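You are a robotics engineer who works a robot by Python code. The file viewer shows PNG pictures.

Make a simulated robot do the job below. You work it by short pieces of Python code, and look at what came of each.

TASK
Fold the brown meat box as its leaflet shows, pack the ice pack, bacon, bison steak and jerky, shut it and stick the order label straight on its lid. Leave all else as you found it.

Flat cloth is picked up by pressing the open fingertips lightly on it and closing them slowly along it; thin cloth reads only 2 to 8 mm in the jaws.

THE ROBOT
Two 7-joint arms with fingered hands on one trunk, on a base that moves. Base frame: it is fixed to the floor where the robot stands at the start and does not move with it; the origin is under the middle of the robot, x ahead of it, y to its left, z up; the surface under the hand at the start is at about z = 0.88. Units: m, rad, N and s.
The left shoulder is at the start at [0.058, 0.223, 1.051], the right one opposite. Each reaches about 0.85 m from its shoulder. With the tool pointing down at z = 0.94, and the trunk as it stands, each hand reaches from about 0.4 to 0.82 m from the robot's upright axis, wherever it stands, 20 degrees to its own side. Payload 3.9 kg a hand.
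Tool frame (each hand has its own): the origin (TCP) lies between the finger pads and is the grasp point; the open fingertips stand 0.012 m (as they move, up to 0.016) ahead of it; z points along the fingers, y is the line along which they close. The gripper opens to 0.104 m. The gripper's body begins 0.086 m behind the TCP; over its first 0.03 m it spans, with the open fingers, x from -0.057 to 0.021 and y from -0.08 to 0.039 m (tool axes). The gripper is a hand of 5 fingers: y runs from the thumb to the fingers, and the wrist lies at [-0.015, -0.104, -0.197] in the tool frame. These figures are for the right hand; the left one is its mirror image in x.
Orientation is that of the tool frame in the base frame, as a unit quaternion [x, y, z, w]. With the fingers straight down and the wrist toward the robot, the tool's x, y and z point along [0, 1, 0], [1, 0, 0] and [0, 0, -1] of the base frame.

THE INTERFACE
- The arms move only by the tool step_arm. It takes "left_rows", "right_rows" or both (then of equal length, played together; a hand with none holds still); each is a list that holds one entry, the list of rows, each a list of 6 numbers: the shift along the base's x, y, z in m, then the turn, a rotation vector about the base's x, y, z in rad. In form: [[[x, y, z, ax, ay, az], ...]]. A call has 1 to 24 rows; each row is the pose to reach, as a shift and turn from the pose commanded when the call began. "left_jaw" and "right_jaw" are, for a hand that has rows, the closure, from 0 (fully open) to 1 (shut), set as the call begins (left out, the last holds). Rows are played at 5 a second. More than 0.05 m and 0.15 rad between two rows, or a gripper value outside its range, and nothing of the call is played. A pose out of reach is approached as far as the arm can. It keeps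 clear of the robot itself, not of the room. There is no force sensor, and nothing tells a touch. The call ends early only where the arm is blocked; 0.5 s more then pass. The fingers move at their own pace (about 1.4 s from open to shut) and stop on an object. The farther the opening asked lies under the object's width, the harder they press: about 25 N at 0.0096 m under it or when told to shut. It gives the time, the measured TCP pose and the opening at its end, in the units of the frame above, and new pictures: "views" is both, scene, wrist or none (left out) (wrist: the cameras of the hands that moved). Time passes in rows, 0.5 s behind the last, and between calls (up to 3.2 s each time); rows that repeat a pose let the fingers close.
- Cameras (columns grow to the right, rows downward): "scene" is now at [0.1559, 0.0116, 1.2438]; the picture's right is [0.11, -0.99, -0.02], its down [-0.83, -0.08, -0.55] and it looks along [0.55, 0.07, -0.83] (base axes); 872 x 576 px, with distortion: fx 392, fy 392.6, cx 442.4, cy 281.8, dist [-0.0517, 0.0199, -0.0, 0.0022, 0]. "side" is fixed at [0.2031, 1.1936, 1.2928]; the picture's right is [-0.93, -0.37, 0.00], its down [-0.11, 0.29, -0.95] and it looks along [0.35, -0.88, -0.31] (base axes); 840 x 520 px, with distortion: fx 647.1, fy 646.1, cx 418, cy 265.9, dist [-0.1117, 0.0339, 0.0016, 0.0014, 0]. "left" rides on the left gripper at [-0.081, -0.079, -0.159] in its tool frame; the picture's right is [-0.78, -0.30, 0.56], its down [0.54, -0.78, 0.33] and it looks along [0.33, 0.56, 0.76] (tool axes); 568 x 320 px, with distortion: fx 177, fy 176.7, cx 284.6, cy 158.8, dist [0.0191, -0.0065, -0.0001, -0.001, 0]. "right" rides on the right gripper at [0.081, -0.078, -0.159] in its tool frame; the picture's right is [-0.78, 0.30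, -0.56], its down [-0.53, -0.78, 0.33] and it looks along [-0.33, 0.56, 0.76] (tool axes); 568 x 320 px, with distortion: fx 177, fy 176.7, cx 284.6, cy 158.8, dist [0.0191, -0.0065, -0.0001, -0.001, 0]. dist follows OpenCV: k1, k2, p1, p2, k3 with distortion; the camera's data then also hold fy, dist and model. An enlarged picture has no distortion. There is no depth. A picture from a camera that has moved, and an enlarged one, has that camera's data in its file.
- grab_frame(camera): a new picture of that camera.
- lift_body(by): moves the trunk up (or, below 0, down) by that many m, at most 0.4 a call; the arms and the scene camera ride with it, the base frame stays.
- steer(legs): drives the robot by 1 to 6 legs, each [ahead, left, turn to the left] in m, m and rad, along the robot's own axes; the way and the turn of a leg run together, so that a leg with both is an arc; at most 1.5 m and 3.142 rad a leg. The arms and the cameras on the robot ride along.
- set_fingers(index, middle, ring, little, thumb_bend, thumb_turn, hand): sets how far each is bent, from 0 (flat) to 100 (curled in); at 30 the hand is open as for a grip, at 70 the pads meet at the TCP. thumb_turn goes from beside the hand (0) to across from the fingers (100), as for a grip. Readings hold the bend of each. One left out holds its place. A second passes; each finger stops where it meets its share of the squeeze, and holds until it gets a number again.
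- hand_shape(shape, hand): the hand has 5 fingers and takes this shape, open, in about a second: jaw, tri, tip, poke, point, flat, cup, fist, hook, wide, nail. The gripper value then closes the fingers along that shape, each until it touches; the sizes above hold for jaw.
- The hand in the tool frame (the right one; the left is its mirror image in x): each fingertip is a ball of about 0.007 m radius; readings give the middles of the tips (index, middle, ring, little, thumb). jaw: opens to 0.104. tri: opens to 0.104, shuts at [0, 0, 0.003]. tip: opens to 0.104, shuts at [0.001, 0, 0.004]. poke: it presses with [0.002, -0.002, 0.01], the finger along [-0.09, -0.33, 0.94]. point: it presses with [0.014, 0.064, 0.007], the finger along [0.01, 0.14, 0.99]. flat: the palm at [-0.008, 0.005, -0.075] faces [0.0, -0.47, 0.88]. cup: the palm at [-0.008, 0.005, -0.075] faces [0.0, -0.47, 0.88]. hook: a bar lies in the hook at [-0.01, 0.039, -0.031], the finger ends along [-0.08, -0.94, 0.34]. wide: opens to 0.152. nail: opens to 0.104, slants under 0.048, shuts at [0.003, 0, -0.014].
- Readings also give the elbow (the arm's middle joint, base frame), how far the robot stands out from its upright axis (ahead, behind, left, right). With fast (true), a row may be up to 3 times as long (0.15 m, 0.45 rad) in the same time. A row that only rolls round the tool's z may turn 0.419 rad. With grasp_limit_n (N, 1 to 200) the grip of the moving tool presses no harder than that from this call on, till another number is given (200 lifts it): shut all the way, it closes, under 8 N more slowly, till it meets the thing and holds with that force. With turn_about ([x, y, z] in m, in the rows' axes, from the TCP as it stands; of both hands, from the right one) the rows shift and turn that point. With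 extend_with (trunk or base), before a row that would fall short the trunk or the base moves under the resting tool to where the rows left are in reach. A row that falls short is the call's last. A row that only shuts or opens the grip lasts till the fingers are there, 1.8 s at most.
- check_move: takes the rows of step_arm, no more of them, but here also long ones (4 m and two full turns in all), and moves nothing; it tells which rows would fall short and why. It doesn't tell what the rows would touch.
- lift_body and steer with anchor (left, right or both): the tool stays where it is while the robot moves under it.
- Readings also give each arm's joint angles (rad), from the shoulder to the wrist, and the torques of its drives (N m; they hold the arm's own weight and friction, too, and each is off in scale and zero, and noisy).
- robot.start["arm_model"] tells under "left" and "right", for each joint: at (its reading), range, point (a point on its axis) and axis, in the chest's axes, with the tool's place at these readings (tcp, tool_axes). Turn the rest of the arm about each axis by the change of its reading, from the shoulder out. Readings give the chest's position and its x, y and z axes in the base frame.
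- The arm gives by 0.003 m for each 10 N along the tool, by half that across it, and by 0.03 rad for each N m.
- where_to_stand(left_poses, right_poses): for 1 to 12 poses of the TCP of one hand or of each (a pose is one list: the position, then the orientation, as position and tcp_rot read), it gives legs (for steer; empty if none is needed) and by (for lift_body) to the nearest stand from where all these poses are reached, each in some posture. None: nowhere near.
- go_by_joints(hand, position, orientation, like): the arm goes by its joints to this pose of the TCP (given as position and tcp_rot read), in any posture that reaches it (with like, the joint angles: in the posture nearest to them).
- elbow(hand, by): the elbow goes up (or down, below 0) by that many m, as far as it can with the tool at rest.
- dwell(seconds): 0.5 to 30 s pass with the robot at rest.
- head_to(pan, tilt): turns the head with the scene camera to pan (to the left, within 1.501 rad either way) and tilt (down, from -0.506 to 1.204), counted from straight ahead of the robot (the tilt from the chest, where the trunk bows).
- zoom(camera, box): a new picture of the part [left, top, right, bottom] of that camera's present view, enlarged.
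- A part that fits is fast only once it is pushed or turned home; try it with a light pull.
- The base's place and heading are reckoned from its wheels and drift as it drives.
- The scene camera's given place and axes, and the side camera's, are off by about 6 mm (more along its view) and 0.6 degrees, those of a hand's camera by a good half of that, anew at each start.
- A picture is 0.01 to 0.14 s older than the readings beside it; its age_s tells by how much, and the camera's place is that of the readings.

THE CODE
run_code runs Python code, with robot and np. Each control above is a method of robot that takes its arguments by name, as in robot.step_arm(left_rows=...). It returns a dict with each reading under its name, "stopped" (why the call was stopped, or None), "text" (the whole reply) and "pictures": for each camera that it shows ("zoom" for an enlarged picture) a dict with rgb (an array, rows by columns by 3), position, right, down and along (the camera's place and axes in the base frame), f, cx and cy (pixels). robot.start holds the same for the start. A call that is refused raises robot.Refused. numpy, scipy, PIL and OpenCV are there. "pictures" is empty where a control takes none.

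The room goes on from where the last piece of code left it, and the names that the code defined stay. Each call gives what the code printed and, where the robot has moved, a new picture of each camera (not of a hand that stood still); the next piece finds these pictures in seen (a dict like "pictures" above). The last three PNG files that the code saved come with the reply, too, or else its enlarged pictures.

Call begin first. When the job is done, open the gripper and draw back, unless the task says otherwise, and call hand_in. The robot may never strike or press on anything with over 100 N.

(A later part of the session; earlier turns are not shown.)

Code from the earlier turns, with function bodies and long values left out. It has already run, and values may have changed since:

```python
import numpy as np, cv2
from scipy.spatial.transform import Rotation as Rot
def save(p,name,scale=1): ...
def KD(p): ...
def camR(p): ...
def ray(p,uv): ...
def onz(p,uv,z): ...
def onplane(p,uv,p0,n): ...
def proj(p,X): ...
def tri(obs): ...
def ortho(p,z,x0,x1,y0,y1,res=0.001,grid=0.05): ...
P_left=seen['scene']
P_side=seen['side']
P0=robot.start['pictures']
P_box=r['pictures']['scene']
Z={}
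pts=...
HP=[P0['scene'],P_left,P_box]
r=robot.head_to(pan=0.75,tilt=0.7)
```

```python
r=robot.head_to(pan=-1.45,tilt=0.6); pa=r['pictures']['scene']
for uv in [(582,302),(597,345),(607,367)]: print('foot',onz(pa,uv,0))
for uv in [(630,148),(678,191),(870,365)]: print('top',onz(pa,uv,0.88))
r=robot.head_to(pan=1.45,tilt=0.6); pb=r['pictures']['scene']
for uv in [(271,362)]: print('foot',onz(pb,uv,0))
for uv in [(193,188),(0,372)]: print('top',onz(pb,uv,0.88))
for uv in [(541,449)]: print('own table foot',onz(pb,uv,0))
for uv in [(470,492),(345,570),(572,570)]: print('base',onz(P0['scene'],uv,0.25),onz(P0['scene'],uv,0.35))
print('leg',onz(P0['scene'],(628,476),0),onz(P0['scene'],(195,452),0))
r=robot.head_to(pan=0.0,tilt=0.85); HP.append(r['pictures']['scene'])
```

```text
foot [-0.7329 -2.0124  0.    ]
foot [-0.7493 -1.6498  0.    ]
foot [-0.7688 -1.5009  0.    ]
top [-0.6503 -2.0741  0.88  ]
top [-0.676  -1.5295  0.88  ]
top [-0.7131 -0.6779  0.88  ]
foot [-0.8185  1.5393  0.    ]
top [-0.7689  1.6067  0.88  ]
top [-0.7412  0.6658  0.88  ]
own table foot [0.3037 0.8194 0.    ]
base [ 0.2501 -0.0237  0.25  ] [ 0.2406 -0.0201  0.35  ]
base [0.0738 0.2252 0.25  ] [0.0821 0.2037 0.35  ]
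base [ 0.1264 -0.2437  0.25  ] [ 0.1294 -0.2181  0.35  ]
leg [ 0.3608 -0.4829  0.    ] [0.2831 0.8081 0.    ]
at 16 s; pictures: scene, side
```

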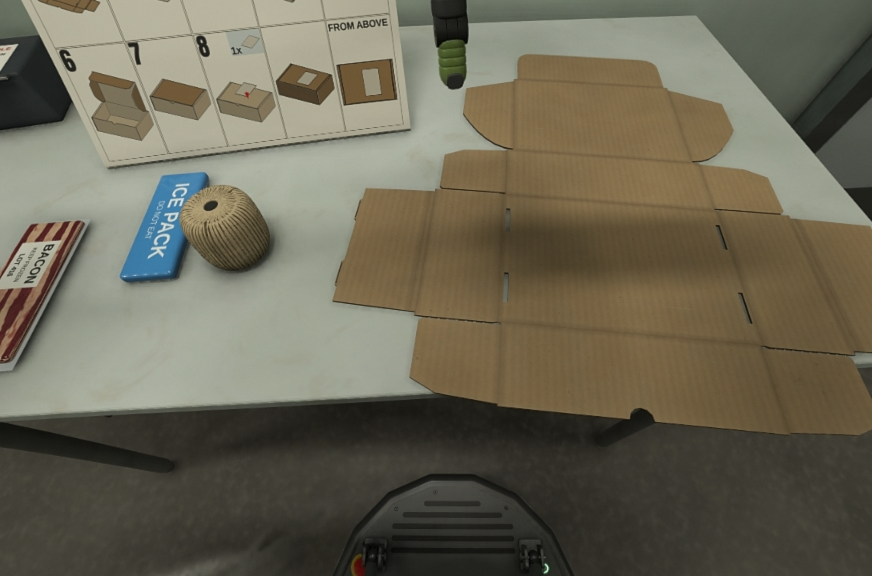

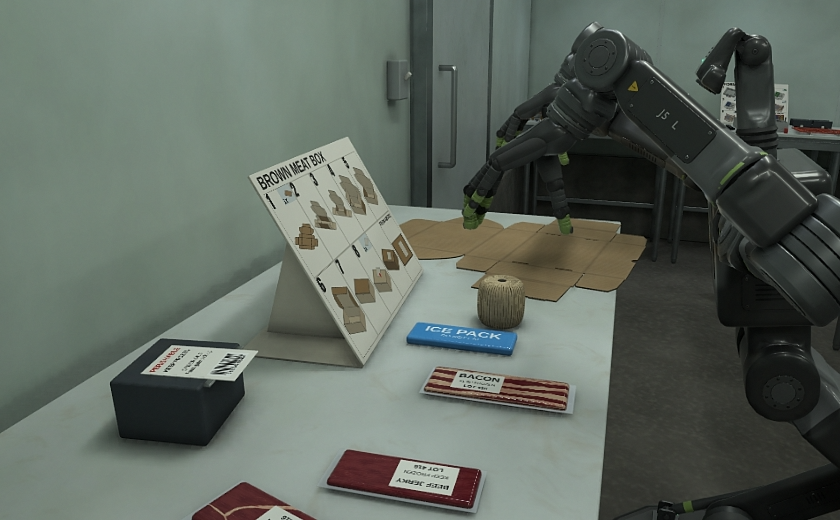

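```python
open('/workdir/lib2.py','w').write('''
AM=robot.start['arm_model']
class S: pass
if 'ST' not in globals():
    ST=S(); ST.r=robot.start; ST.cmd={}
def upd(r):
    if 'left_position' in r: ST.r=r
    return r
def pose(h,r=None):
    r=r or ST.r
    return np.array(r[h+'_position'],float),Rot.from_quat(r[h+'_tcp_rot']).as_matrix()
def sync(h=None):
    for k in ([h] if h else ['left','right']): ST.cmd[k]=pose(k)
def tips(h,r=None):
    r=r or ST.r; p,R=pose(h,r); return p+np.array(r[h+'_fingertips'])@R.T
def rv(v): return Rot.from_rotvec(np.array(v,float)).as_matrix()
def Rx(a): return rv([np.radians(a),0,0])
def Ry(a): return rv([0,np.radians(a),0])
def Rz(a): return rv([0,0,np.radians(a)])
def lg(R): return Rot.from_matrix(R).as_rotvec()
def unit(v): v=np.array(v,float); return v/np.linalg.norm(v)
RD=np.array([[0,1,0],[1,0,0],[0,0,-1.]])
def frame_zy(z,y):
    z=unit(z); y=np.array(y,float); y=unit(y-z*(y@z)); return np.stack([np.cross(y,z),y,z],1)
def chest(r=None):
    r=r or ST.r
    A=np.array(r['chest axes']).T; U,_,Vt=np.linalg.svd(A)
    return np.array(r['chest position']),U@Vt
def fk(h,q,ch=None,full=False):
    m=AM[h]; cp,cR=ch or chest()
    R=cR.copy(); t=cp.copy(); P=[];A=[]
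    for i in range(7):
        a=unit(m['axis'][i]); p=np.array(m['point'][i])
        P.append(R@p+t); A.append(R@a)
        Q=rv(a*(q[i]-m['at'][i])); t=t+R@(p-Q@p); R=R@Q
    T=np.array(m['tool_axes']).T; U,_,Vt=np.linalg.svd(T)
    out=(R@np.array(m['tcp'])+t,R@U@Vt)
    return out+(np.array(P),np.array(A)) if full else out
def ik(h,p,R,q0,ch=None,it=80,marg=0.05):
    rg=np.array(AM[h]['range']); q=np.array(q0,float)
    for k in range(it):
        x,Q,P,A=fk(h,q,ch,True)
        e=np.r_[p-x,0.3*lg(R@Q.T)]
        if np.linalg.norm(e)<2e-4: break
        J=np.r_[np.cross(A,x-P).T,0.3*A.T]
        w=np.ones(7)
        for _ in range(3):
            Jw=J*w; dq=w*(Jw.T@np.linalg.solve(Jw@Jw.T+1e-4*np.eye(6),e))
            bad=((q<=rg[:,0]+marg+1e-6)&(dq<0))|((q>=rg[:,1]-marg-1e-6)&(dq>0))
            if not bad.any(): break
            w[bad]=0
        dq*=min(1,0.3/max(1e-9,np.abs(dq).max())); q=np.clip(q+dq,rg[:,0]+marg,rg[:,1]-marg)
    return q,float(np.linalg.norm(e))
def jq(h): return np.array(ST.r[h+'_joint angles'])
def brief(r=None,hs=('left','right')):
    r=r or ST.r
    for h in hs:
        p,R=pose(h,r); c=ST.cmd.get(h)
        print(h,'p',p,'err mm',np.round((p-c[0])*1000,1),'deg',np.round(np.degrees(lg(R@c[1].T)),1),'open',r[h+'_opening'],'q',np.round(r[h+'_joint angles'],2),'elb',np.round(r[h+'_elbow'],2))
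    if r.get('stopped'): print('STOPPED',r['stopped'])
def interp(a,b,n,off=None):
    off=np.zeros(3) if off is None else np.array(off)
    w=lg(b[1]@a[1].T); pa=a[0]+a[1]@off; pb=b[0]+b[1]@off; out=[]
    for k in range(1,n+1):
        R=rv(w*k/n)@a[1]; out.append((pa+(pb-pa)*k/n-R@off,R))
    return out
def nst(a,b,v,w,off=None):
    ang=np.linalg.norm(lg(b[1]@a[1].T)); d=np.linalg.norm(b[0]-a[0])
    if off is not None: d=max(d,np.linalg.norm(b[0]+b[1]@off-a[0]-a[1]@off))
    return max(1,int(np.ceil(max(d/v,ang/w)-1e-6)))
def dens(start,wps,v=0.03,w=0.12,off=None):
    out=[];a=start
    for b in wps:
        b=(np.array(b[0],float),b[1]); out+=interp(a,b,nst(a,b,v,w,off),off); a=b
    return out
def torows(c,L): return [[float(x) for x in np.r_[p-c[0],lg(R@c[1].T)]] for p,R in L]
def play(paths,jaw=None,**kw):
    n=max(len(L) for L in paths.values())
    paths={h:list(L)+[L[-1]]*(n-len(L)) for h,L in paths.items()}
    for i in range(0,n,22):
        a=dict(kw)
        for h,L in paths.items():
            a[h+'_rows']=[torows(ST.cmd[h],L[i:i+22])]
            if jaw and h in jaw and i==0: a[h+'_jaw']=jaw[h]
        r=upd(robot.step_arm(**a))
        for h,L in paths.items(): ST.cmd[h]=L[i:i+22][-1]
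        if r['stopped']:
            print('STOPPED:',r['stopped']); print([l for l in r['text'].splitlines() if not l.startswith(('left_','right_','chest','head','trunk','robot x','stands','clock'))]); ST.bad=True
            raise RuntimeError('stopped')
    return r
def go(h,wps,v=0.03,w=0.12,off=None,jaw=None,**kw):
    return play({h:dens(ST.cmd[h],wps,v,w,off)},None if jaw is None else {h:jaw},**kw)
def go2(wl,wr,v=0.03,w=0.12,**kw):
    a={'left':ST.cmd['left'],'right':ST.cmd['right']}; P={'left':[],'right':[]}
    for bl,br in zip(wl,wr):
        n=max(nst(a['left'],bl,v,w),nst(a['right'],br,v,w))
        P['left']+=interp(a['left'],bl,n); P['right']+=interp(a['right'],br,n); a={'left':bl,'right':br}
    return play(P,**kw)
def shift(h,d,v=0.03,**kw):
    c=ST.cmd[h]; return go(h,[(c[0]+np.array(d,float),c[1])],v,**kw)
def chk(h,wps):
    r=robot.check_move(**{h+'_rows':[torows(ST.cmd[h],wps)]}); 
    return ' | '.join(l for l in r['text'].splitlines() if not l.startswith(('left_','right_','chest','head','trunk t','robot x','stands','clock')))
def shape(h,s): return upd(robot.hand_shape(shape=s,hand=h))
def fingers(h,**k): return upd(robot.set_fingers(hand=h,**k))
def head(p,t): return upd(robot.head_to(pan=p,tilt=t))['pictures']['scene']
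def grab(c): return robot.grab_frame(camera=c)['pictures'][c]
def zoom(c,b): return robot.zoom(camera=c,box=[int(x) for x in b])['pictures']['zoom']
def at(pt,R,off): return (np.array(pt,float)-R@np.array(off,float),R)
''')
exec(open('/workdir/lib2.py').read())
upd(r); sync()
for h in ['left','right']:
    x,Q,P,A=fk(h,jq(h),full=True); print(x,pose(h)[0],lg(Q@pose(h)[1].T)); print((P-x)@Q); print(A@Q)
print(chk('right',[(np.array([0.45,-0.2,1.1]),RD)]))
```

```text
[0.3713 0.394  1.0897] [0.372  0.3969 1.0898] [ 0.0033 -0.0009  0.0015]
[[-0.2404 -0.3131  0.0387]
 [-0.1709 -0.3132  0.0387]
 [-0.0743 -0.3196  0.0215]
 [ 0.1496 -0.3198 -0.0319]
 [ 0.1181 -0.2472 -0.0909]
 [ 0.015  -0.1045 -0.1972]
 [ 0.015  -0.0713 -0.1533]]
[[-1.     -0.0001 -0.0005]
 [ 0.      0.9361 -0.3518]
 [-0.9824  0.0657  0.1747]
 [ 0.1736  0.6658  0.7256]
 [ 0.5012 -0.694   0.5169]
 [-0.8654 -0.4002  0.3016]
 [-0.     -0.6018 -0.7986]]
[0.4363 0.0025 1.1131] [0.4365 0.004  1.1113] [ 0.0005  0.0019 -0.0006]
[[-0.1563 -0.378   0.0623]
 [-0.2258 -0.378   0.0622]
 [-0.2503 -0.2905  0.025 ]
 [-0.29   -0.0851 -0.0712]
 [-0.203  -0.0793 -0.1178]
 [-0.015  -0.1045 -0.1972]
 [-0.015  -0.0713 -0.1533]]
[[-1.      0.0006 -0.0006]
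 [-0.0003  0.3911  0.9203]
 [-0.2497  0.8912 -0.3788]
 [-0.398  -0.451  -0.7989]
 [ 0.9142 -0.1225 -0.3863]
 [ 0.1457 -0.7901  0.5955]
 [ 0.      0.6018  0.7986]]
every row is in reach | right fingertips at the last pose, as now bent (base frame): [[0.507, -0.195, 1.098], [0.508, -0.212, 1.097], [0.508, -0.229, 1.101], [0.506, -0.244, 1.12], [0.39, -0.201, 1.099]]
at 16 s; pictures: scene, side
```

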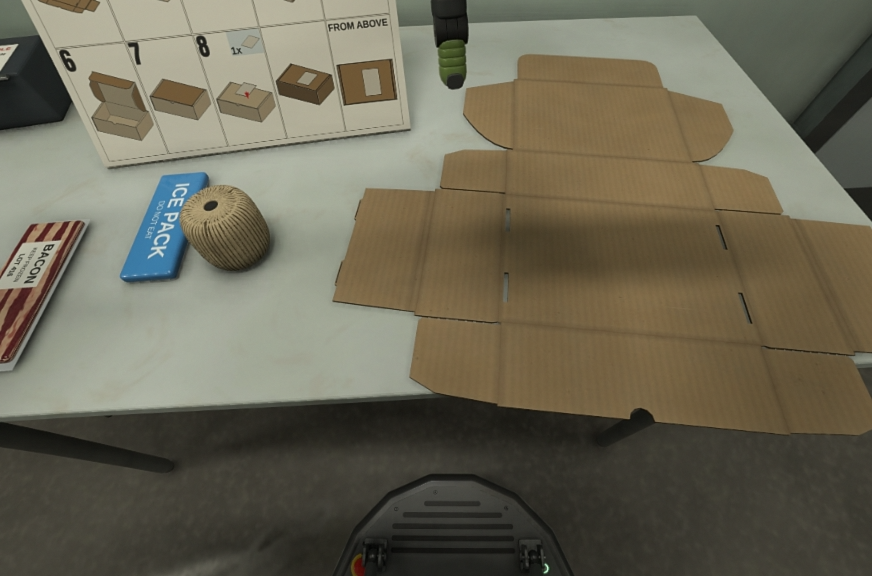

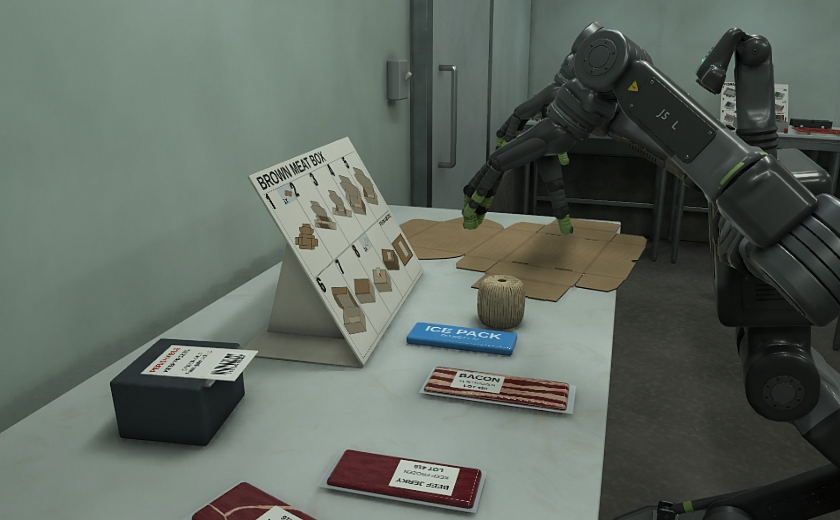

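```python
r=upd(robot.steer(legs=[[-0.14,-0.16,0.0]])); print(r['stopped'],r['robot x, y, heading'])
r=upd(robot.lift_body(by=0.13)); print(r['text']); sync()
p=head(0,0.95)
```

```text
None [-0.1361, -0.1561, -0.001]
clock: 20.7
left_position: [0.2333, 0.2387, 1.2173]
left_tcp_rot: [0.707, 0.708, -0.004, -0.001]
left_opening: 0.1039
left_shape: jaw
left_bend: [30.0, 30.0, 30.0, 30.0, 30.0, 97.0]
left_fingertips: [[-0.0059, 0.0584, 0.0024], [0.0108, 0.0597, 0.004], [0.0278, 0.0609, 0.0004], [0.0435, 0.0571, -0.0192], [-0.0005, -0.0588, 0.0031]]
left_joint angles: [0.269, 1.934, 0.279, 1.96, 1.834, -1.316, 0.478]
left_joint torques: [6.95, 12.0, 6.4, -4.02, -0.21, 0.6, -0.05]
left_elbow: [-0.1296, 0.3677, 1.3107]
right_position: [0.2999, -0.1514, 1.2411]
right_tcp_rot: [0.706, 0.708, -0.004, 0.0]
right_opening: 0.1034
right_shape: jaw
right_bend: [30.0, 30.0, 30.0, 30.0, 30.0, 97.0]
right_fingertips: [[0.0061, 0.0577, 0.0032], [-0.0115, 0.0589, 0.0042], [-0.0277, 0.059, 0.0001], [-0.0432, 0.0567, -0.0191], [0.0008, -0.0585, 0.0029]]
right_joint angles: [2.059, 0.281, -1.306, 1.665, -1.73, 1.799, -1.801]
right_joint torques: [14.52, 0.72, 6.47, -1.38, -0.79, 0.12, -0.16]
right_elbow: [0.1648, -0.4553, 1.3361]
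trunk travel left (down, up): [-0.305, 0.086]
robot x, y, heading: [-0.136, -0.156, -0.001]
stands out: [0.514, 0.365, 0.606, 0.358]
chest position: [-0.1596, -0.1548, 1.1911]
chest axes: [[0.9996, 0.0013, -0.0295], [-0.0013, 1.0, -0.0019], [0.0295, 0.0019, 0.9996]]
head pan, tilt: [0.0, 0.85]
at 22 s; pictures: scene, right, left, side
```

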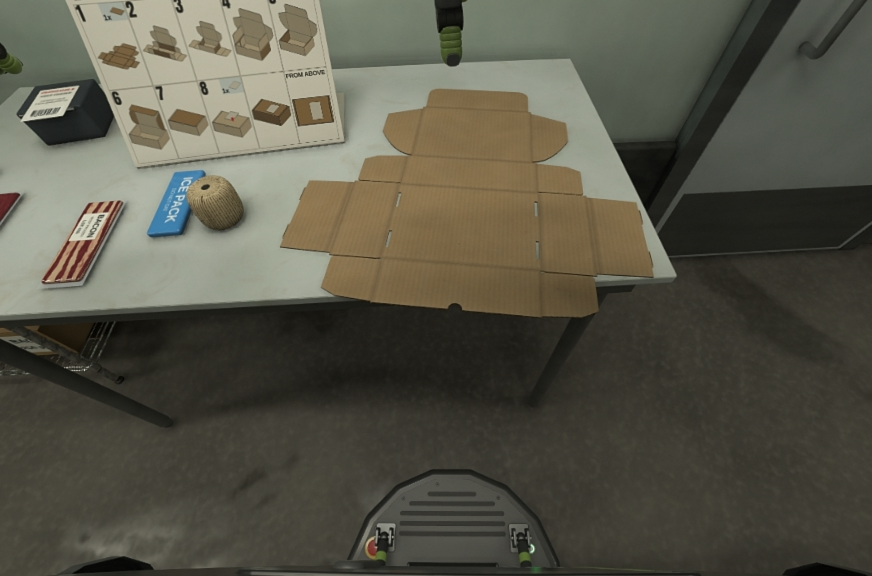

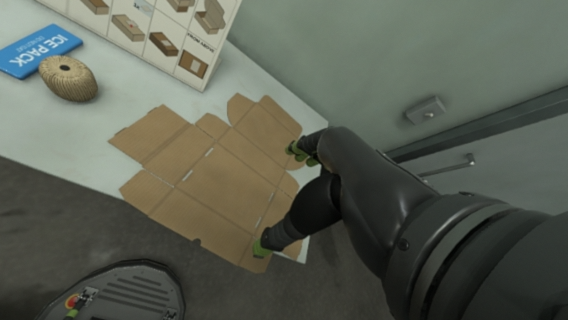

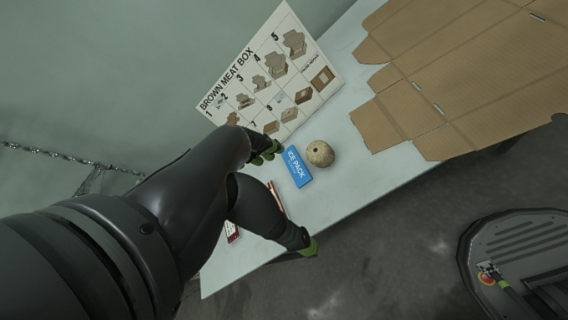

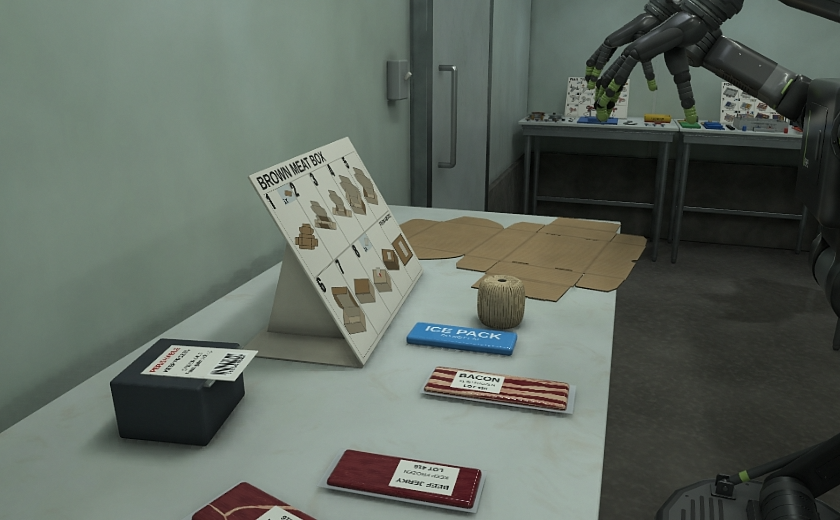

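```python
CAL=[]
def zooms(c,p,X,half):
    uv=proj(p,X)[0]; H,W=p['rgb'].shape[:2]
    hw=half; hh=half*H/W
    cx=np.clip(uv[0],hw,W-hw); cy=np.clip(uv[1],hh,H-hh)
    return zoom(c,[cx-hw,cy-hh,cx+hw,cy+hh])
go2([(np.array([0.30,0.2,1.15]),RD)],[(np.array([0.33,-0.42,1.15]),RD)])
for pt in [(0,0.75),(0.5,0.9),(-0.5,0.6),(0,0.4),(0,1.15)]:
    p=head(*pt); CAL.append(('scene',p))
    if pt[0]==0: CAL.append(('scene',zooms('scene',p,[0.48,-0.19,0.88],220)))
head(0,0.75)
L=[([0.36,0.12,1.12],RD),([0.36,0.05,1.05],Rz(-30)@RD),([0.42,0.1,1.1],Rz(-60)@RD),([0.30,0.0,1.08],Rz(-20)@Ry(-25)@RD)]
Rr=[([0.36,-0.46,1.12],RD),([0.36,-0.42,1.05],Rz(30)@RD),([0.42,-0.45,1.1],Rz(60)@RD),([0.30,-0.38,1.08],Rz(20)@Ry(-25)@RD)]
for a,b in zip(L,Rr):
    go2([(np.array(a[0]),a[1])],[(np.array(b[0]),b[1])]); upd(robot.dwell(seconds=0.5))
    for h in ['left','right']:
        p=grab(h); CAL.append((h,p)); CAL.append((h,zooms(h,p,[0.45,-0.19,0.88],130)))
    brief()
```

```text
left p [0.3594 0.119  1.1195] err mm [-0.6 -1.  -0.5] deg [ 0.3 -0.   0. ] open 0.1037 q [-0.46  2.36  0.52  1.9   1.68 -0.8   0.89] elb [0.01 0.29 1.39]
right p [ 0.357  -0.4615  1.1205] err mm [-3.  -1.5  0.5] deg [ 0.3 -0.3  0.1] open 0.1034 q [ 1.79  1.13 -1.39  1.88 -1.83  1.4  -2.38] elb [ 0.03 -0.67  1.23]
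left p [0.3601 0.0496 1.0528] err mm [ 0.1 -0.4  2.8] deg [-0.1 -0.2  0. ] open 0.1037 q [-0.73  2.33  0.67  1.89  1.78 -0.58  0.38] elb [0.05 0.29 1.35]
right p [ 0.358 -0.422  1.051] err mm [-2. -2.  1.] deg [ 0.5 -0.  -0.1] open 0.1034 q [ 1.61  1.14 -1.4   1.85 -1.65  1.1  -2.92] elb [ 0.04 -0.67  1.2 ]
left p [0.3727 0.0587 1.0611] err mm [-47.3 -41.3 -38.9] deg [ 0.1 -0.2 24.3] open 0.1037 q [-0.79  2.29  0.76  1.79  1.94 -0.66  0.09] elb [0.05 0.3  1.33]
right p [ 0.3644 -0.4233  1.0559] err mm [-55.6  26.7 -44.1] deg [  0.4   0.1 -27.5] open 0.1034 q [ 1.69  1.13 -1.48  1.81 -1.57  1.08 -3.  ] elb [ 0.04 -0.67  1.21]
left p [ 0.2722 -0.0257  1.0452] err mm [-27.8 -25.7 -34.8] deg [-5.5  6.5 15.2] open 0.1037 q [-0.87  2.35  0.86  2.51  0.59 -1.16  2.02] elb [0.08 0.29 1.33]
right p [ 0.2714 -0.3712  1.0407] err mm [-28.6   8.8 -39.3] deg [  6.    8.3 -16. ] open 0.1035 q [ 1.53  1.3  -1.48  2.51 -2.46  1.17 -1.74] elb [-0.01 -0.69  1.18]
at 41 s; pictures: scene, right, left, side, 056_zoom.png, 060_zoom.png, 062_zoom.png
```

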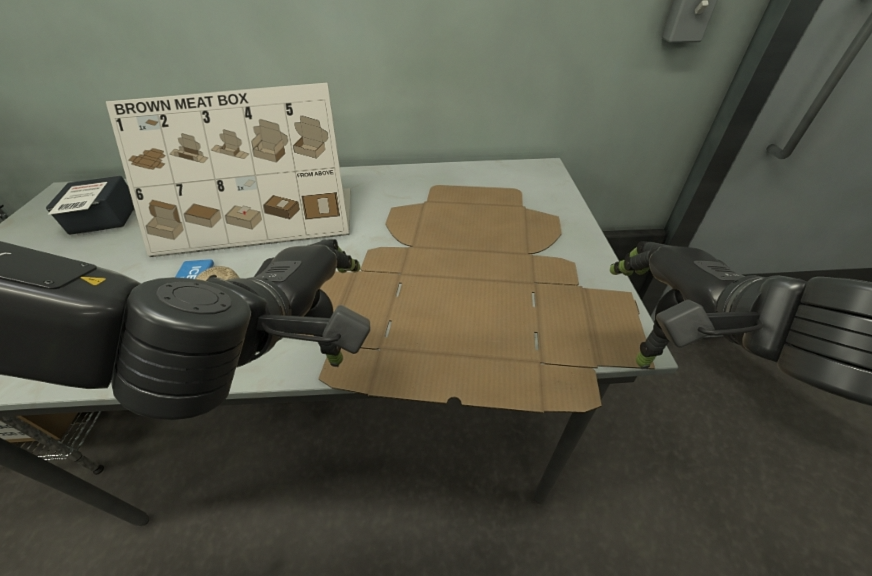

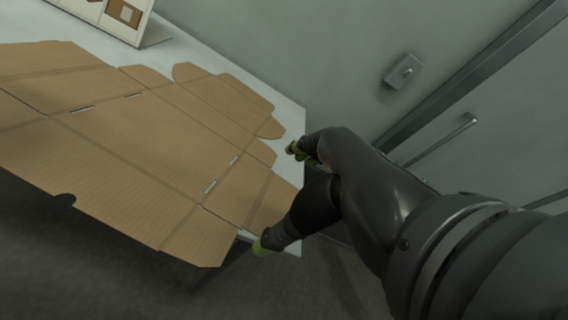

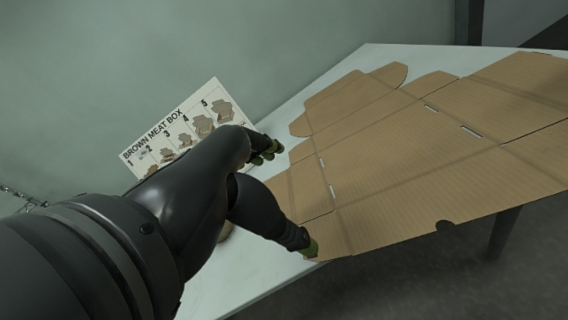

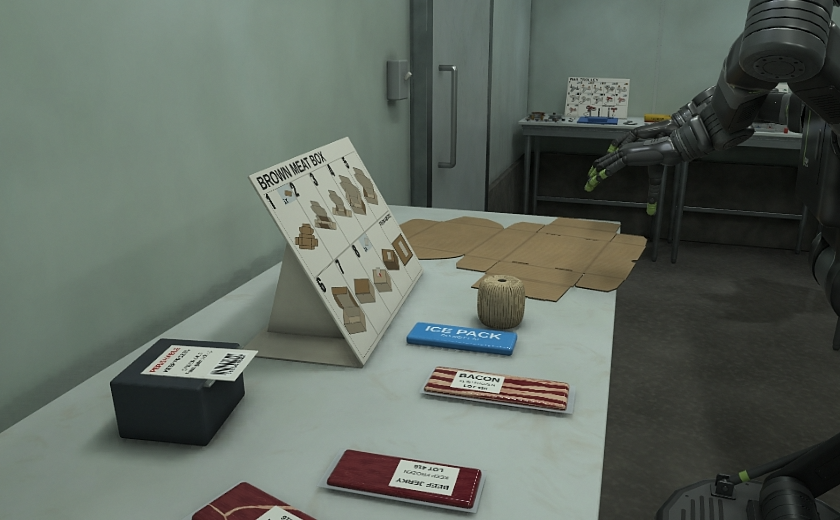

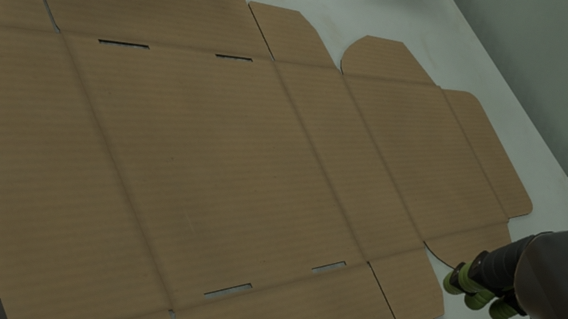

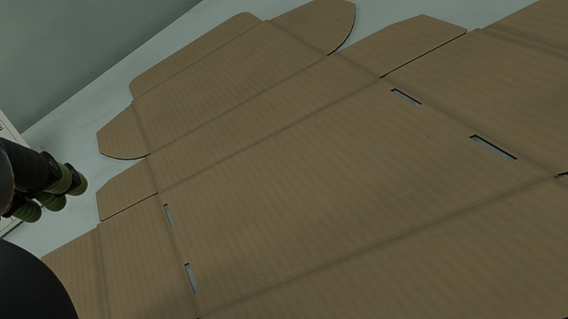

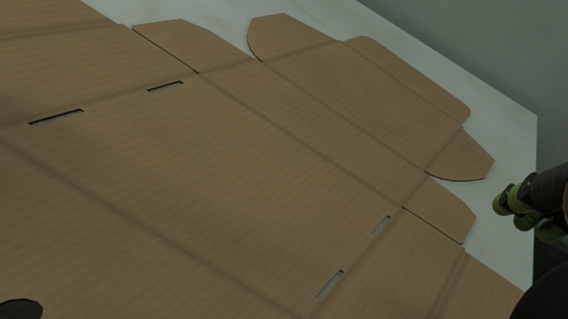

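```python
sync()
print(fk('right',jq('left'))[0],fk('left',jq('left'))[0],chest()[0])
print(fk('right',jq('left'))[1],'\n',fk('left',jq('left'))[1])
ref=CAL[1][1]
im=ortho(ref,0.88,0.18,0.88,-0.56,0.18,res=0.0008,grid=0.05); save(im,'o.png')
```

```text
[ 0.2729 -0.2906  1.0455] [ 0.2725 -0.0275  1.0463] [-0.1584 -0.1581  1.1901]
[[-0.0815  0.9412  0.3279]
 [ 0.9895  0.0369  0.14  ]
 [ 0.1196  0.3358 -0.9343]] 
 [[ 0.0782  0.9414  0.3281]
 [ 0.9903 -0.0354 -0.1346]
 [-0.1151  0.3354 -0.935 ]]
at 41 s; pictures: o.png
```

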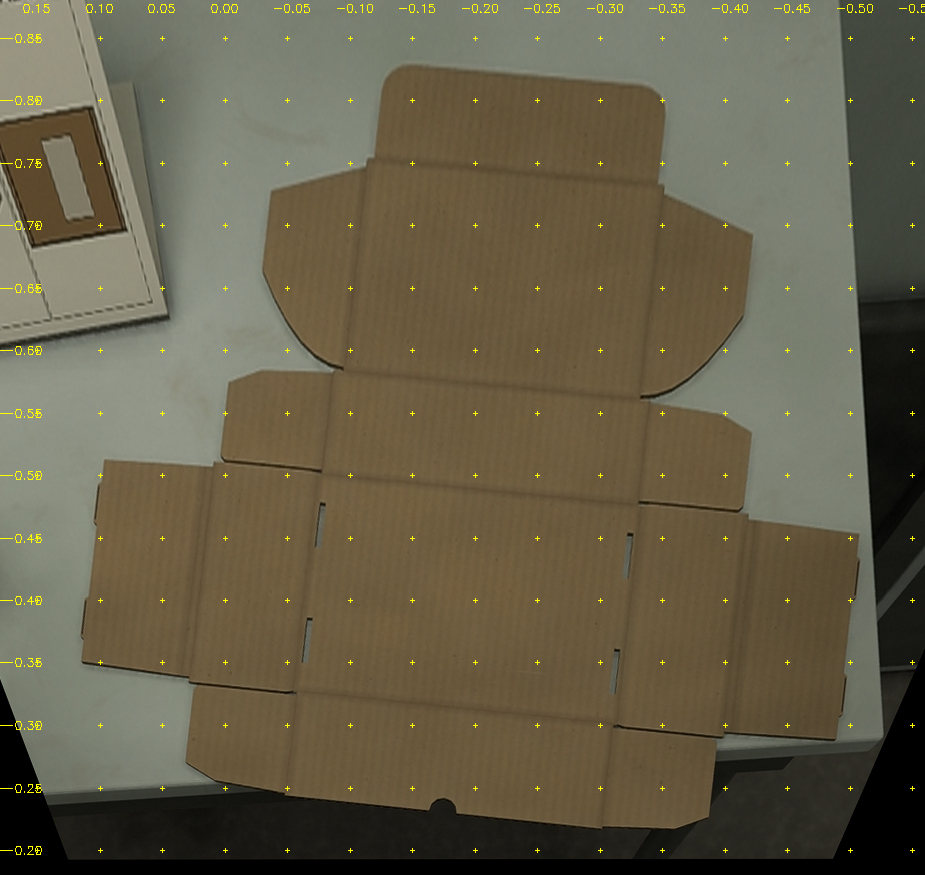

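```python
from scipy.optimize import least_squares
LMpx={'Lin_n':(82,661),'Lin_f':(105,460),'Lout_n':(190,682),'Lout_f':(214,463),'FLa':(186,762),'BLa':(229,381),'BLb':(222,458),'LLa':(272,190),'LLb':(263,272),'lidL':(368,158),'lidR':(663,185),'LRa':(752,235),'LRb':(743,318),
'BRa':(751,432),'BRb':(745,511),'Rin_f':(858,534),'Rin_n':(835,739),'FRa':(709,816),'FRb':(675,828),'notch':(443,802),'sLf':(321,525),'sLn':(307,640),'sRf':(629,556),'sRn':(615,671),'tuckL':(392,70),'tuckR':(658,93),'tabc':(882,739),'cBL':(340,369),'cBR':(643,398),'cFL':(294,692),'cFR':(617,726)}
LM={k:np.array([0.88-v[1]*0.0008,0.18-v[0]*0.0008,0.88]) for k,v in LMpx.items()}
def patch(p,X,half,res=0.0005):
    g=np.arange(-half,half+res/2,res); A,B=np.meshgrid(-g,-g,indexing='ij')
    uv=proj(p,np.stack([X[0]+A.ravel(),X[1]+B.ravel(),np.full(A.size,X[2])],1)).reshape(A.shape+(2,)).astype(np.float32)
    H,W=p['rgb'].shape[:2]
    if uv[...,0].min()<0 or uv[...,1].min()<0 or uv[...,0].max()>W-1 or uv[...,1].max()>H-1 or (X-p['position'])@p['along']<0.05: return None
    im=cv2.remap(np.asarray(p['rgb']).astype(np.float32),uv[...,0],uv[...,1],cv2.INTER_CUBIC)
    return cv2.GaussianBlur((im[...,0]-im[...,2])/(im.sum(2)+30),(0,0),2)
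def corr(p,d):
    q=dict(p); R=camR(p); q['position']=np.array(p['position'])+R.T@d[:3]; R2=rv(d[3:6])@R
    q['right'],q['down'],q['along']=R2; return q
OFF={'scene':np.zeros(6),'left':np.zeros(6),'right':np.zeros(6)}
for rnd in range(2):
    obs=[]
    for k,X in LM.items():
        hs=0.021 if k[0]=='s' else 0.013
        T=patch(corr(ref,OFF['scene']),X,hs)
        for j,(c,p) in enumerate(CAL):
            sr=0.014 if rnd==0 else 0.006
            pc=corr(p,OFF[c]); I=patch(pc,X,hs+sr)
            if I is None or T is None: continue
            m=cv2.matchTemplate(I,T,cv2.TM_CCOEFF_NORMED); _,mx,_,loc=cv2.minMaxLoc(m)
            n=(m.shape[0]-1)/2
            if mx>0.85 and 0<loc[0]<2*n and 0<loc[1]<2*n:
                obs.append((k,j,proj(pc,X+np.array([-(loc[1]-n)*0.0005,-(loc[0]-n)*0.0005,0]))[0]))
    keys=[k for k in LM if sum(o[0]==k for o in obs)>=3]; obs=[o for o in obs if o[0] in keys]
    cams=list(OFF)
    rays=[camR(CAL[j][1])@ray(CAL[j][1],uv)[1] for k,j,uv in obs]
    def res(x):
        cs=[corr(p,x[6*cams.index(c):6*cams.index(c)+6]) for c,p in CAL]; Rs=[np.array([q['right'],q['down'],q['along']]) for q in cs]
        out=[]
        for (k,j,uv),d in zip(obs,rays):
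            i=keys.index(k); v=Rs[j]@(x[18+3*i:21+3*i]-cs[j]['position']); out.append((v-d*(v@d))/0.001)
        pri=x[:18]/np.array([.005]*3+[.01]*3+([.003]*3+[.006]*3)*2)
        return np.r_[np.concatenate(out),pri]
    x0=np.r_[np.concatenate([OFF[c] for c in cams]),np.concatenate([LM[k] for k in keys])]
    s=least_squares(res,x0,loss='soft_l1',x_scale=0.001)
    for i,c in enumerate(cams): OFF[c]=s.x[6*i:6*i+6]
    for i,k in enumerate(keys): LM[k]=s.x[18+3*i:21+3*i]
    print(len(obs),'rms',np.sqrt(np.mean(s.fun**2)),np.median(np.abs(s.fun)))
print(OFF)
for k in keys: print(k,LM[k],sum(o[0]==k for o in obs))
```

```text
264 rms 0.41064916539907936 0.15443753430295637
439 rms 0.48186081789938295 0.19492171521090507
{'scene': array([-0.0047, -0.0008,  0.0105, -0.0039,  0.0147, -0.0054]), 'left': array([ 0.0001,  0.0032, -0.0035, -0.0039,  0.0004, -0.0058]), 'right': array([ 0.0021,  0.0021, -0.0067, -0.01  , -0.0011, -0.0037])}
Lin_n [0.359  0.1283 0.8801] 10
Lin_f [0.517  0.1107 0.8818] 14
Lout_n [0.3418 0.0412 0.8802] 12
Lout_f [0.5143 0.0234 0.8813] 18
FLa [0.2775 0.0445 0.8809] 9
BLa [0.5784 0.0118 0.8823] 16
BLb [0.5185 0.017  0.8814] 18
LLa [ 0.729  -0.022   0.8833] 20
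LLb [ 0.6663 -0.0151  0.882 ] 20
lidL [ 0.7547 -0.0971  0.8822] 21
lidR [ 0.7307 -0.3294  0.8823] 14
LRa [ 0.6871 -0.3978  0.8844] 13
LRb [ 0.625  -0.3921  0.8826] 15
BRa [ 0.5338 -0.3985  0.8832] 15
BRb [ 0.4725 -0.3948  0.8824] 16
Rin_f [ 0.453  -0.4826  0.8832] 14
Rin_n [ 0.2952 -0.4665  0.8803] 10
FRa [ 0.2336 -0.37    0.8806] 10
FRb [ 0.2235 -0.342   0.8802] 10
notch [ 0.2448 -0.1599  0.8791] 12
sLf [ 0.4661 -0.0615  0.8805] 24
sLn [ 0.3745 -0.051   0.8803] 18
sRf [ 0.4392 -0.3052  0.8813] 22
sRn [ 0.3487 -0.2948  0.881 ] 17
tuckL [ 0.8239 -0.1158  0.8832] 21
tuckR [ 0.8009 -0.3239  0.8842] 16
cBL [ 0.591  -0.0768  0.8794] 17
cBR [ 0.5634 -0.3151  0.8816] 14
cFR [ 0.3031 -0.2962  0.883 ] 3
at 41 s; pictures: none, as the robot has not moved
```

```python
open('/workdir/lib3.py','w').write('''
def corr(p,d):
    q=dict(p); R=camR(p); q['position']=np.array(p['position'])+R.T@d[:3]; R2=rv(d[3:6])@R
    q['right'],q['down'],q['along']=R2; return q
def cal(c,p): return corr(p,OFF[c]) if c in OFF else p
def head(p,t): return cal('scene',upd(robot.head_to(pan=p,tilt=t))['pictures']['scene'])
def grab(c): return cal(c,robot.grab_frame(camera=c)['pictures'][c])
def zoom(c,b): return cal(c,robot.zoom(camera=c,box=[int(x) for x in b])['pictures']['zoom'])
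def zat(c,X,half,name=None):
    p=grab(c); uv=proj(p,X)[0]; H,W=p['rgb'].shape[:2]
    hw=half; hh=half*H/W
    cx=np.clip(uv[0],hw,W-hw); cy=np.clip(uv[1],hh,H-hh)
    z=zoom(c,[cx-hw,cy-hh,cx+hw,cy+hh])
    if name: save(z,name)
    return z
def extra(r): return [l for l in r['text'].splitlines() if not l.startswith(('left_','right_','chest','head','trunk t','robot x','stands','clock'))]
def play(paths,jaw=None,tol=0.02,**kw):
    n=max(len(L) for L in paths.values())
    paths={h:list(L)+[L[-1]]*(n-len(L)) for h,L in paths.items()}
    for i in range(0,n,22):
        a=dict(kw)
        for h,L in paths.items():
            a[h+'_rows']=[torows(ST.cmd[h],L[i:i+22])]
            if jaw and h in jaw and i==0: a[h+'_jaw']=jaw[h]
        r=upd(robot.step_arm(**a))
        bad=bool(r['stopped']); ex=extra(r)
        if ex: print('NOTE',ex)
        if any('short' in l for l in ex): bad=True
        for h,L in paths.items():
            ST.cmd[h]=c=L[i:i+22][-1]; p,R=pose(h)
            if np.linalg.norm(p-c[0])>tol or np.linalg.norm(lg(R@c[1].T))>0.15: bad=True
        if bad:
            brief(); 
            for h in paths: sync(h)
            raise RuntimeError('stopped/short: %s'%r['stopped'])
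    return r
def postures(h,p,R,n=60,ch=None,seed=0):
    rg=np.array(AM[h]['range']); rs=np.random.RandomState(seed); out=[]
    for i in range(n):
        q0=rs.uniform(rg[:,0]*0.7,rg[:,1]*0.7); q0[3]=1.5
        q,e=ik(h,p,R,q0,ch)
        if e<1e-3: out.append(q)
    return out
def margin(h,q):
    rg=np.array(AM[h]['range']); return min((q-rg[:,0]).min(),(rg[:,1]-q).min())
def gbj(h,p,R,like=None):
    a=dict(hand=h,position=[float(x) for x in p],orientation=[float(x) for x in Rot.from_matrix(R).as_quat()])
    if like is not None: a['like']=[float(x) for x in like]
    r=upd(robot.go_by_joints(**a)); ex=extra(r)
    if ex: print('NOTE',ex)
    ST.cmd[h]=(np.array(p,float),R); brief(hs=[h])
    if np.linalg.norm(pose(h)[0]-p)>0.01: sync(h)
    return r
''')
exec(open('/workdir/lib3.py').read())
Q=postures('left',np.array([0.33,0.05,1.08]),RD,120)
Q.sort(key=lambda q:(q[5]>0,q[1]))
for q in Q[::3]:
    x,_,P,A=fk('left',q,full=True); print(np.round(q,2),'elb',np.round(P[3],2),'m %.2f'%margin('left',q))
```

```text
[ 1.06  0.66 -0.54  2.07  0.83 -1.96  0.78] elb [0.12 0.26 1.07] m 0.05
[ 1.06  0.67 -0.55  2.07  0.83 -1.95  0.79] elb [0.12 0.26 1.07] m 0.06
[ 1.08  0.68 -0.57  2.07  0.85 -1.93  0.8 ] elb [0.11 0.26 1.08] m 0.07
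[ 1.08  0.69 -0.58  2.07  0.85 -1.93  0.81] elb [0.11 0.26 1.08] m 0.08
[ 1.09  0.7  -0.6   2.07  0.86 -1.92  0.82] elb [0.11 0.27 1.08] m 0.09
[ 1.1   0.71 -0.62  2.07  0.88 -1.9   0.83] elb [0.11 0.27 1.08] m 0.10
[ 1.12  0.72 -0.63  2.07  0.89 -1.89  0.84] elb [0.11 0.27 1.09] m 0.12
[ 2.57  0.73 -2.5   2.07  1.45 -0.84  1.27] elb [0.04 0.27 1.39] m 0.07
[ 1.13  0.74 -0.66  2.07  0.91 -1.87  0.86] elb [0.11 0.28 1.09] m 0.13
[ 1.16  0.76 -0.7   2.07  0.93 -1.85  0.88] elb [0.11 0.28 1.1 ] m 0.16
[ 1.2   0.8  -0.75  2.07  0.96 -1.81  0.9 ] elb [0.11 0.29 1.11] m 0.20
[ 2.46  0.82 -2.34  2.07  1.39 -0.97  1.25] elb [0.04 0.29 1.36] m 0.23
[ 1.36  0.89 -0.97  2.07  1.05 -1.68  0.99] elb [0.1  0.31 1.15] m 0.33
[ 1.62  0.96 -1.3   2.07  1.15 -1.52  1.07] elb [0.08 0.32 1.2 ] m 0.44
[ 1.7   0.97 -1.4   2.07  1.17 -1.47  1.09] elb [0.08 0.32 1.21] m 0.44
[-0.88  2.23  1.06  2.07  1.33 -1.13  1.21] elb [0.05 0.31 1.31] m 0.27
[-0.7   2.31  0.82  2.07  1.39 -0.98  1.25] elb [0.04 0.29 1.36] m 0.25
[-0.54  2.44  0.6   2.07  1.46 -0.8   1.28] elb [0.03 0.27 1.4 ] m 0.12
[-0.49  2.51  0.51  2.07  1.5  -0.71  1.29] elb [0.03 0.25 1.42] m 0.05
[-0.49  2.52  0.5   2.07  1.5  -0.7   1.29] elb [0.03 0.25 1.42] m 0.05
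[ 2.57  0.73 -2.49  2.07 -1.7   0.84 -1.87] elb [0.04 0.27 1.39] m 0.07
[ 1.17  0.77 -0.72  2.07 -2.2   1.84 -2.25] elb [0.11 0.28 1.1 ] m 0.17
[ 1.93  0.98 -1.67  2.07 -1.91  1.34 -2.  ] elb [0.07 0.32 1.25] m 0.44
[-0.49  2.52  0.5   2.07 -1.64  0.7  -1.85] elb [0.03 0.25 1.42] m 0.05
at 41 s; pictures: none, as the robot has not moved
```

```python
sync()
Rn=Ry(-20)@RD
go2([(np.array([0.30,0.06,1.13]),Rn)],[(np.array([0.30,-0.38,1.13]),Rn)]); brief()
q,e=ik('left',np.array([0.30,0.06,1.13]),Rn,[1.1,0.75,-0.65,2.07,0.9,-1.5,0.85]); print(q,e)
gbj('right',np.array([0.30,-0.38,1.13]),Rn,like=q)
gbj('left',np.array([0.30,0.06,1.13]),Rn,like=q)
```

```text
NOTE ["left joints allow a turn about the tool's z of: [4.189, -1.745]", "right joints allow a turn about the tool's z of: [5.236, -0.698]"]
left p [0.302  0.0619 1.1289] err mm [ 2.   1.9 -1.1] deg [-0.4  0.2  0. ] open 0.1037 q [-0.52  2.14  0.77  2.38  0.96 -1.05  1.55] elb [-0.01  0.34  1.35]
right p [ 0.2999 -0.3796  1.1292] err mm [-0.1  0.4 -0.8] deg [-0.1  0.1 -0.3] open 0.1035 q [ 1.75  1.15 -1.38  2.39 -2.22  1.43 -1.89] elb [ 0.03 -0.67  1.22]
[ 1.1199  0.9305 -0.6391  2.3886  0.7894 -1.7321  0.9982] 5.86606905460176e-07
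right p [ 0.2987 -0.3795  1.1296] err mm [-1.3  0.5 -0.4] deg [0.1 0.  0.1] open 0.1035 q [ 1.47  1.1  -1.01  2.39  0.91 -1.55  1.15] elb [ 0.04 -0.66  1.18]
left p [0.2996 0.0588 1.1298] err mm [-0.4 -1.2 -0.2] deg [-0.2 -0.2  0.3] open 0.1037 q [ 1.51  1.08 -1.03  2.39  0.92 -1.57  1.17] elb [0.05 0.35 1.18]
at 53 s; pictures: scene, right, left, side
```

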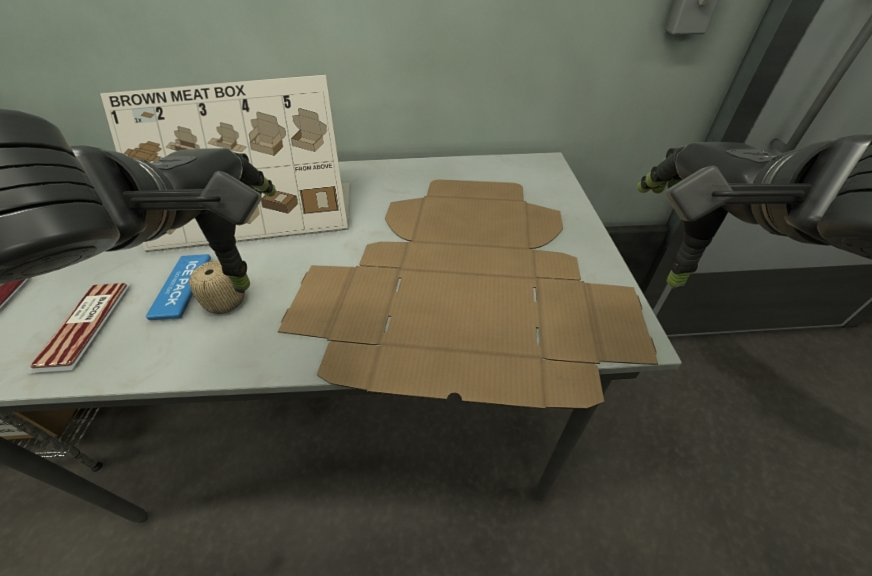

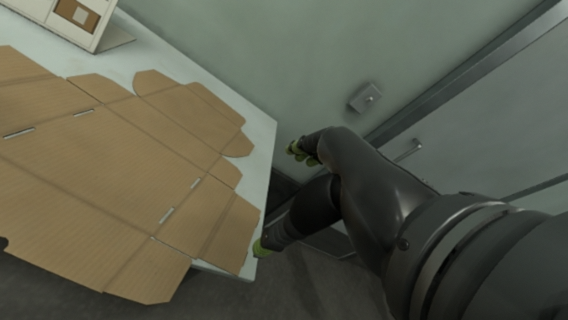

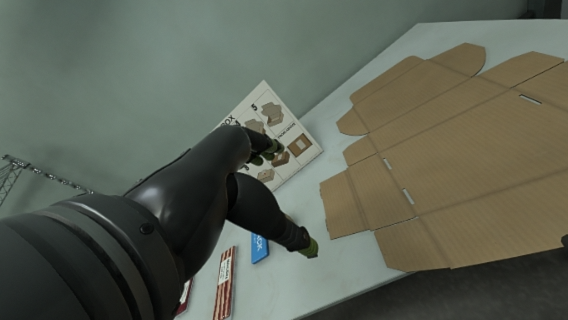

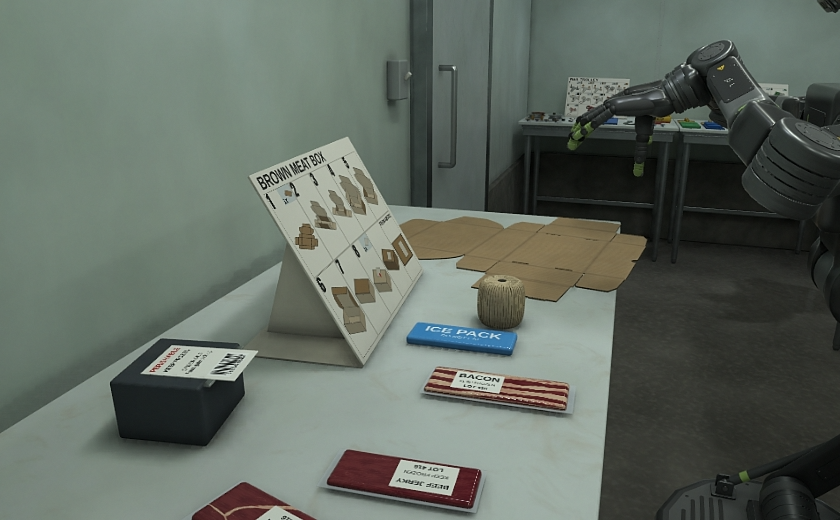

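```python
def HF(a,d):
    a=unit(a); d=np.array(d,float); d=unit(d-a*(d@a))
    return frame_zy(0.7986*a-0.6018*d,0.6018*a+0.7986*d)
Rs=HF([0.0,1,0],[0.69,0,0.72]); ps=np.array([0.25,-0.16,1.08])
print(chk('right',[(ps,Rs)]))
go('right',[(ps,Rs)]); brief()
ims=[];SH={}
def view_hand(label):
    z=zat('scene',ps+Rs@np.array([0,0.01,-0.06]),150)
    # redraw in tool y-z plane
    res=0.0005; ys=np.arange(0.13,-0.11,-res); zs=np.arange(0.04,-0.2,-res)
    Y,Zz=np.meshgrid(ys,zs,indexing='ij'); p,R=pose('right')
    P=p+np.stack([np.full(Y.size,0.006),Y.ravel(),Zz.ravel()],1)@R.T
    uv=proj(z,P).reshape(Y.shape+(2,)).astype(np.float32)
    im=cv2.remap(np.asarray(z['rgb']).astype(np.uint8),uv[...,0],uv[...,1],cv2.INTER_CUBIC)
    im=np.clip((im/255.)**0.6*255,0,255).astype(np.uint8)
    for y in np.arange(-0.1,0.13,0.02):
        for zz in np.arange(-0.18,0.04,0.02):
            cv2.drawMarker(im,(int(round((0.04-zz)/res)),int(round((0.13-y)/res))),(255,255,0) if abs(y)+abs(zz)>1e-6 else (255,0,0),0,5,1)
    for t in ST.r['right_fingertips']: cv2.circle(im,(int(round((0.04-t[2])/res)),int(round((0.13-t[1])/res))),14,(255,0,255),1)
    cv2.putText(im,label,(5,20),0,0.7,(255,255,255),2); return im
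for s in ['point','poke','flat','nail','hook','jaw']:
    r=shape('right',s); upd(robot.dwell(seconds=0.5)); r=ST.r; print(s,r['right_bend'],r['right_fingertips']); ims.append(view_hand(s))
save(np.vstack([np.hstack(ims[:3]),np.hstack(ims[3:])]),'a.png')
```

```text
every row is in reach | right fingertips at the last pose, as now bent (base frame): [[0.276, -0.123, 1.116], [0.289, -0.121, 1.105], [0.303, -0.124, 1.095], [0.32, -0.141, 1.091], [0.217, -0.194, 1.045]]
NOTE ["right joints allow a turn about the tool's z of: [3.665, -2.618]"]
left p [0.2996 0.0599 1.1296] err mm [-0.4 -0.1 -0.4] deg [-0.3  0.1  0. ] open 0.1037 q [ 1.5   1.08 -1.04  2.39  0.92 -1.57  1.17] elb [0.05 0.35 1.18]
right p [ 0.2507 -0.1576  1.0814] err mm [0.7 2.4 1.4] deg [0.4 0.  0.2] open 0.1035 q [ 0.81  0.69 -0.76  1.85  2.28 -0.81 -0.34] elb [ 0.08 -0.58  1.01]
point [29.0, 100.0, 100.0, 100.0, 98.0, 87.0] [[0.0124, 0.0575, 0.0031], [-0.009, -0.0071, -0.0576], [-0.0241, -0.0103, -0.0618], [-0.0369, -0.0104, -0.067], [0.018, 0.0301, -0.0275]]
poke [71.0, 93.0, 95.0, 96.0, 100.0, 100.0] [[0.0027, 0.0012, 0.0033], [-0.009, -0.0047, -0.047], [-0.0254, -0.0072, -0.0548], [-0.0372, -0.009, -0.0611], [0.0062, -0.0035, -0.0411]]
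flat [1.0, 0.0, 0.0, 0.0, 70.0, 0.0] [[0.0108, 0.0928, -0.0202], [-0.0111, 0.1057, -0.0195], [-0.0329, 0.0978, -0.0249], [-0.0553, 0.076, -0.036], [0.0405, 0.0575, -0.0474]]
nail [31.0, 93.0, 95.0, 96.0, 33.0, 97.0] [[0.0018, 0.0587, 0.0017], [-0.0088, -0.0028, -0.0472], [-0.0247, -0.0073, -0.055], [-0.0363, -0.0085, -0.062], [0.001, -0.0598, 0.0026]]
hook [60.0, 53.0, 58.0, 67.0, 77.0, 13.0] [[0.0086, 0.0332, -0.0175], [-0.0096, 0.0372, -0.0108], [-0.0277, 0.0302, -0.0151], [-0.0461, 0.0219, -0.0294], [0.0496, 0.0478, -0.0428]]
jaw [31.0, 30.0, 30.0, 30.0, 30.0, 97.0] [[0.0059, 0.0573, 0.0025], [-0.0107, 0.0584, 0.0041], [-0.0277, 0.0595, -0.0005], [-0.0432, 0.058, -0.0189], [0.0001, -0.0585, 0.0021]]
at 68 s; pictures: scene, right, side, a.png
```

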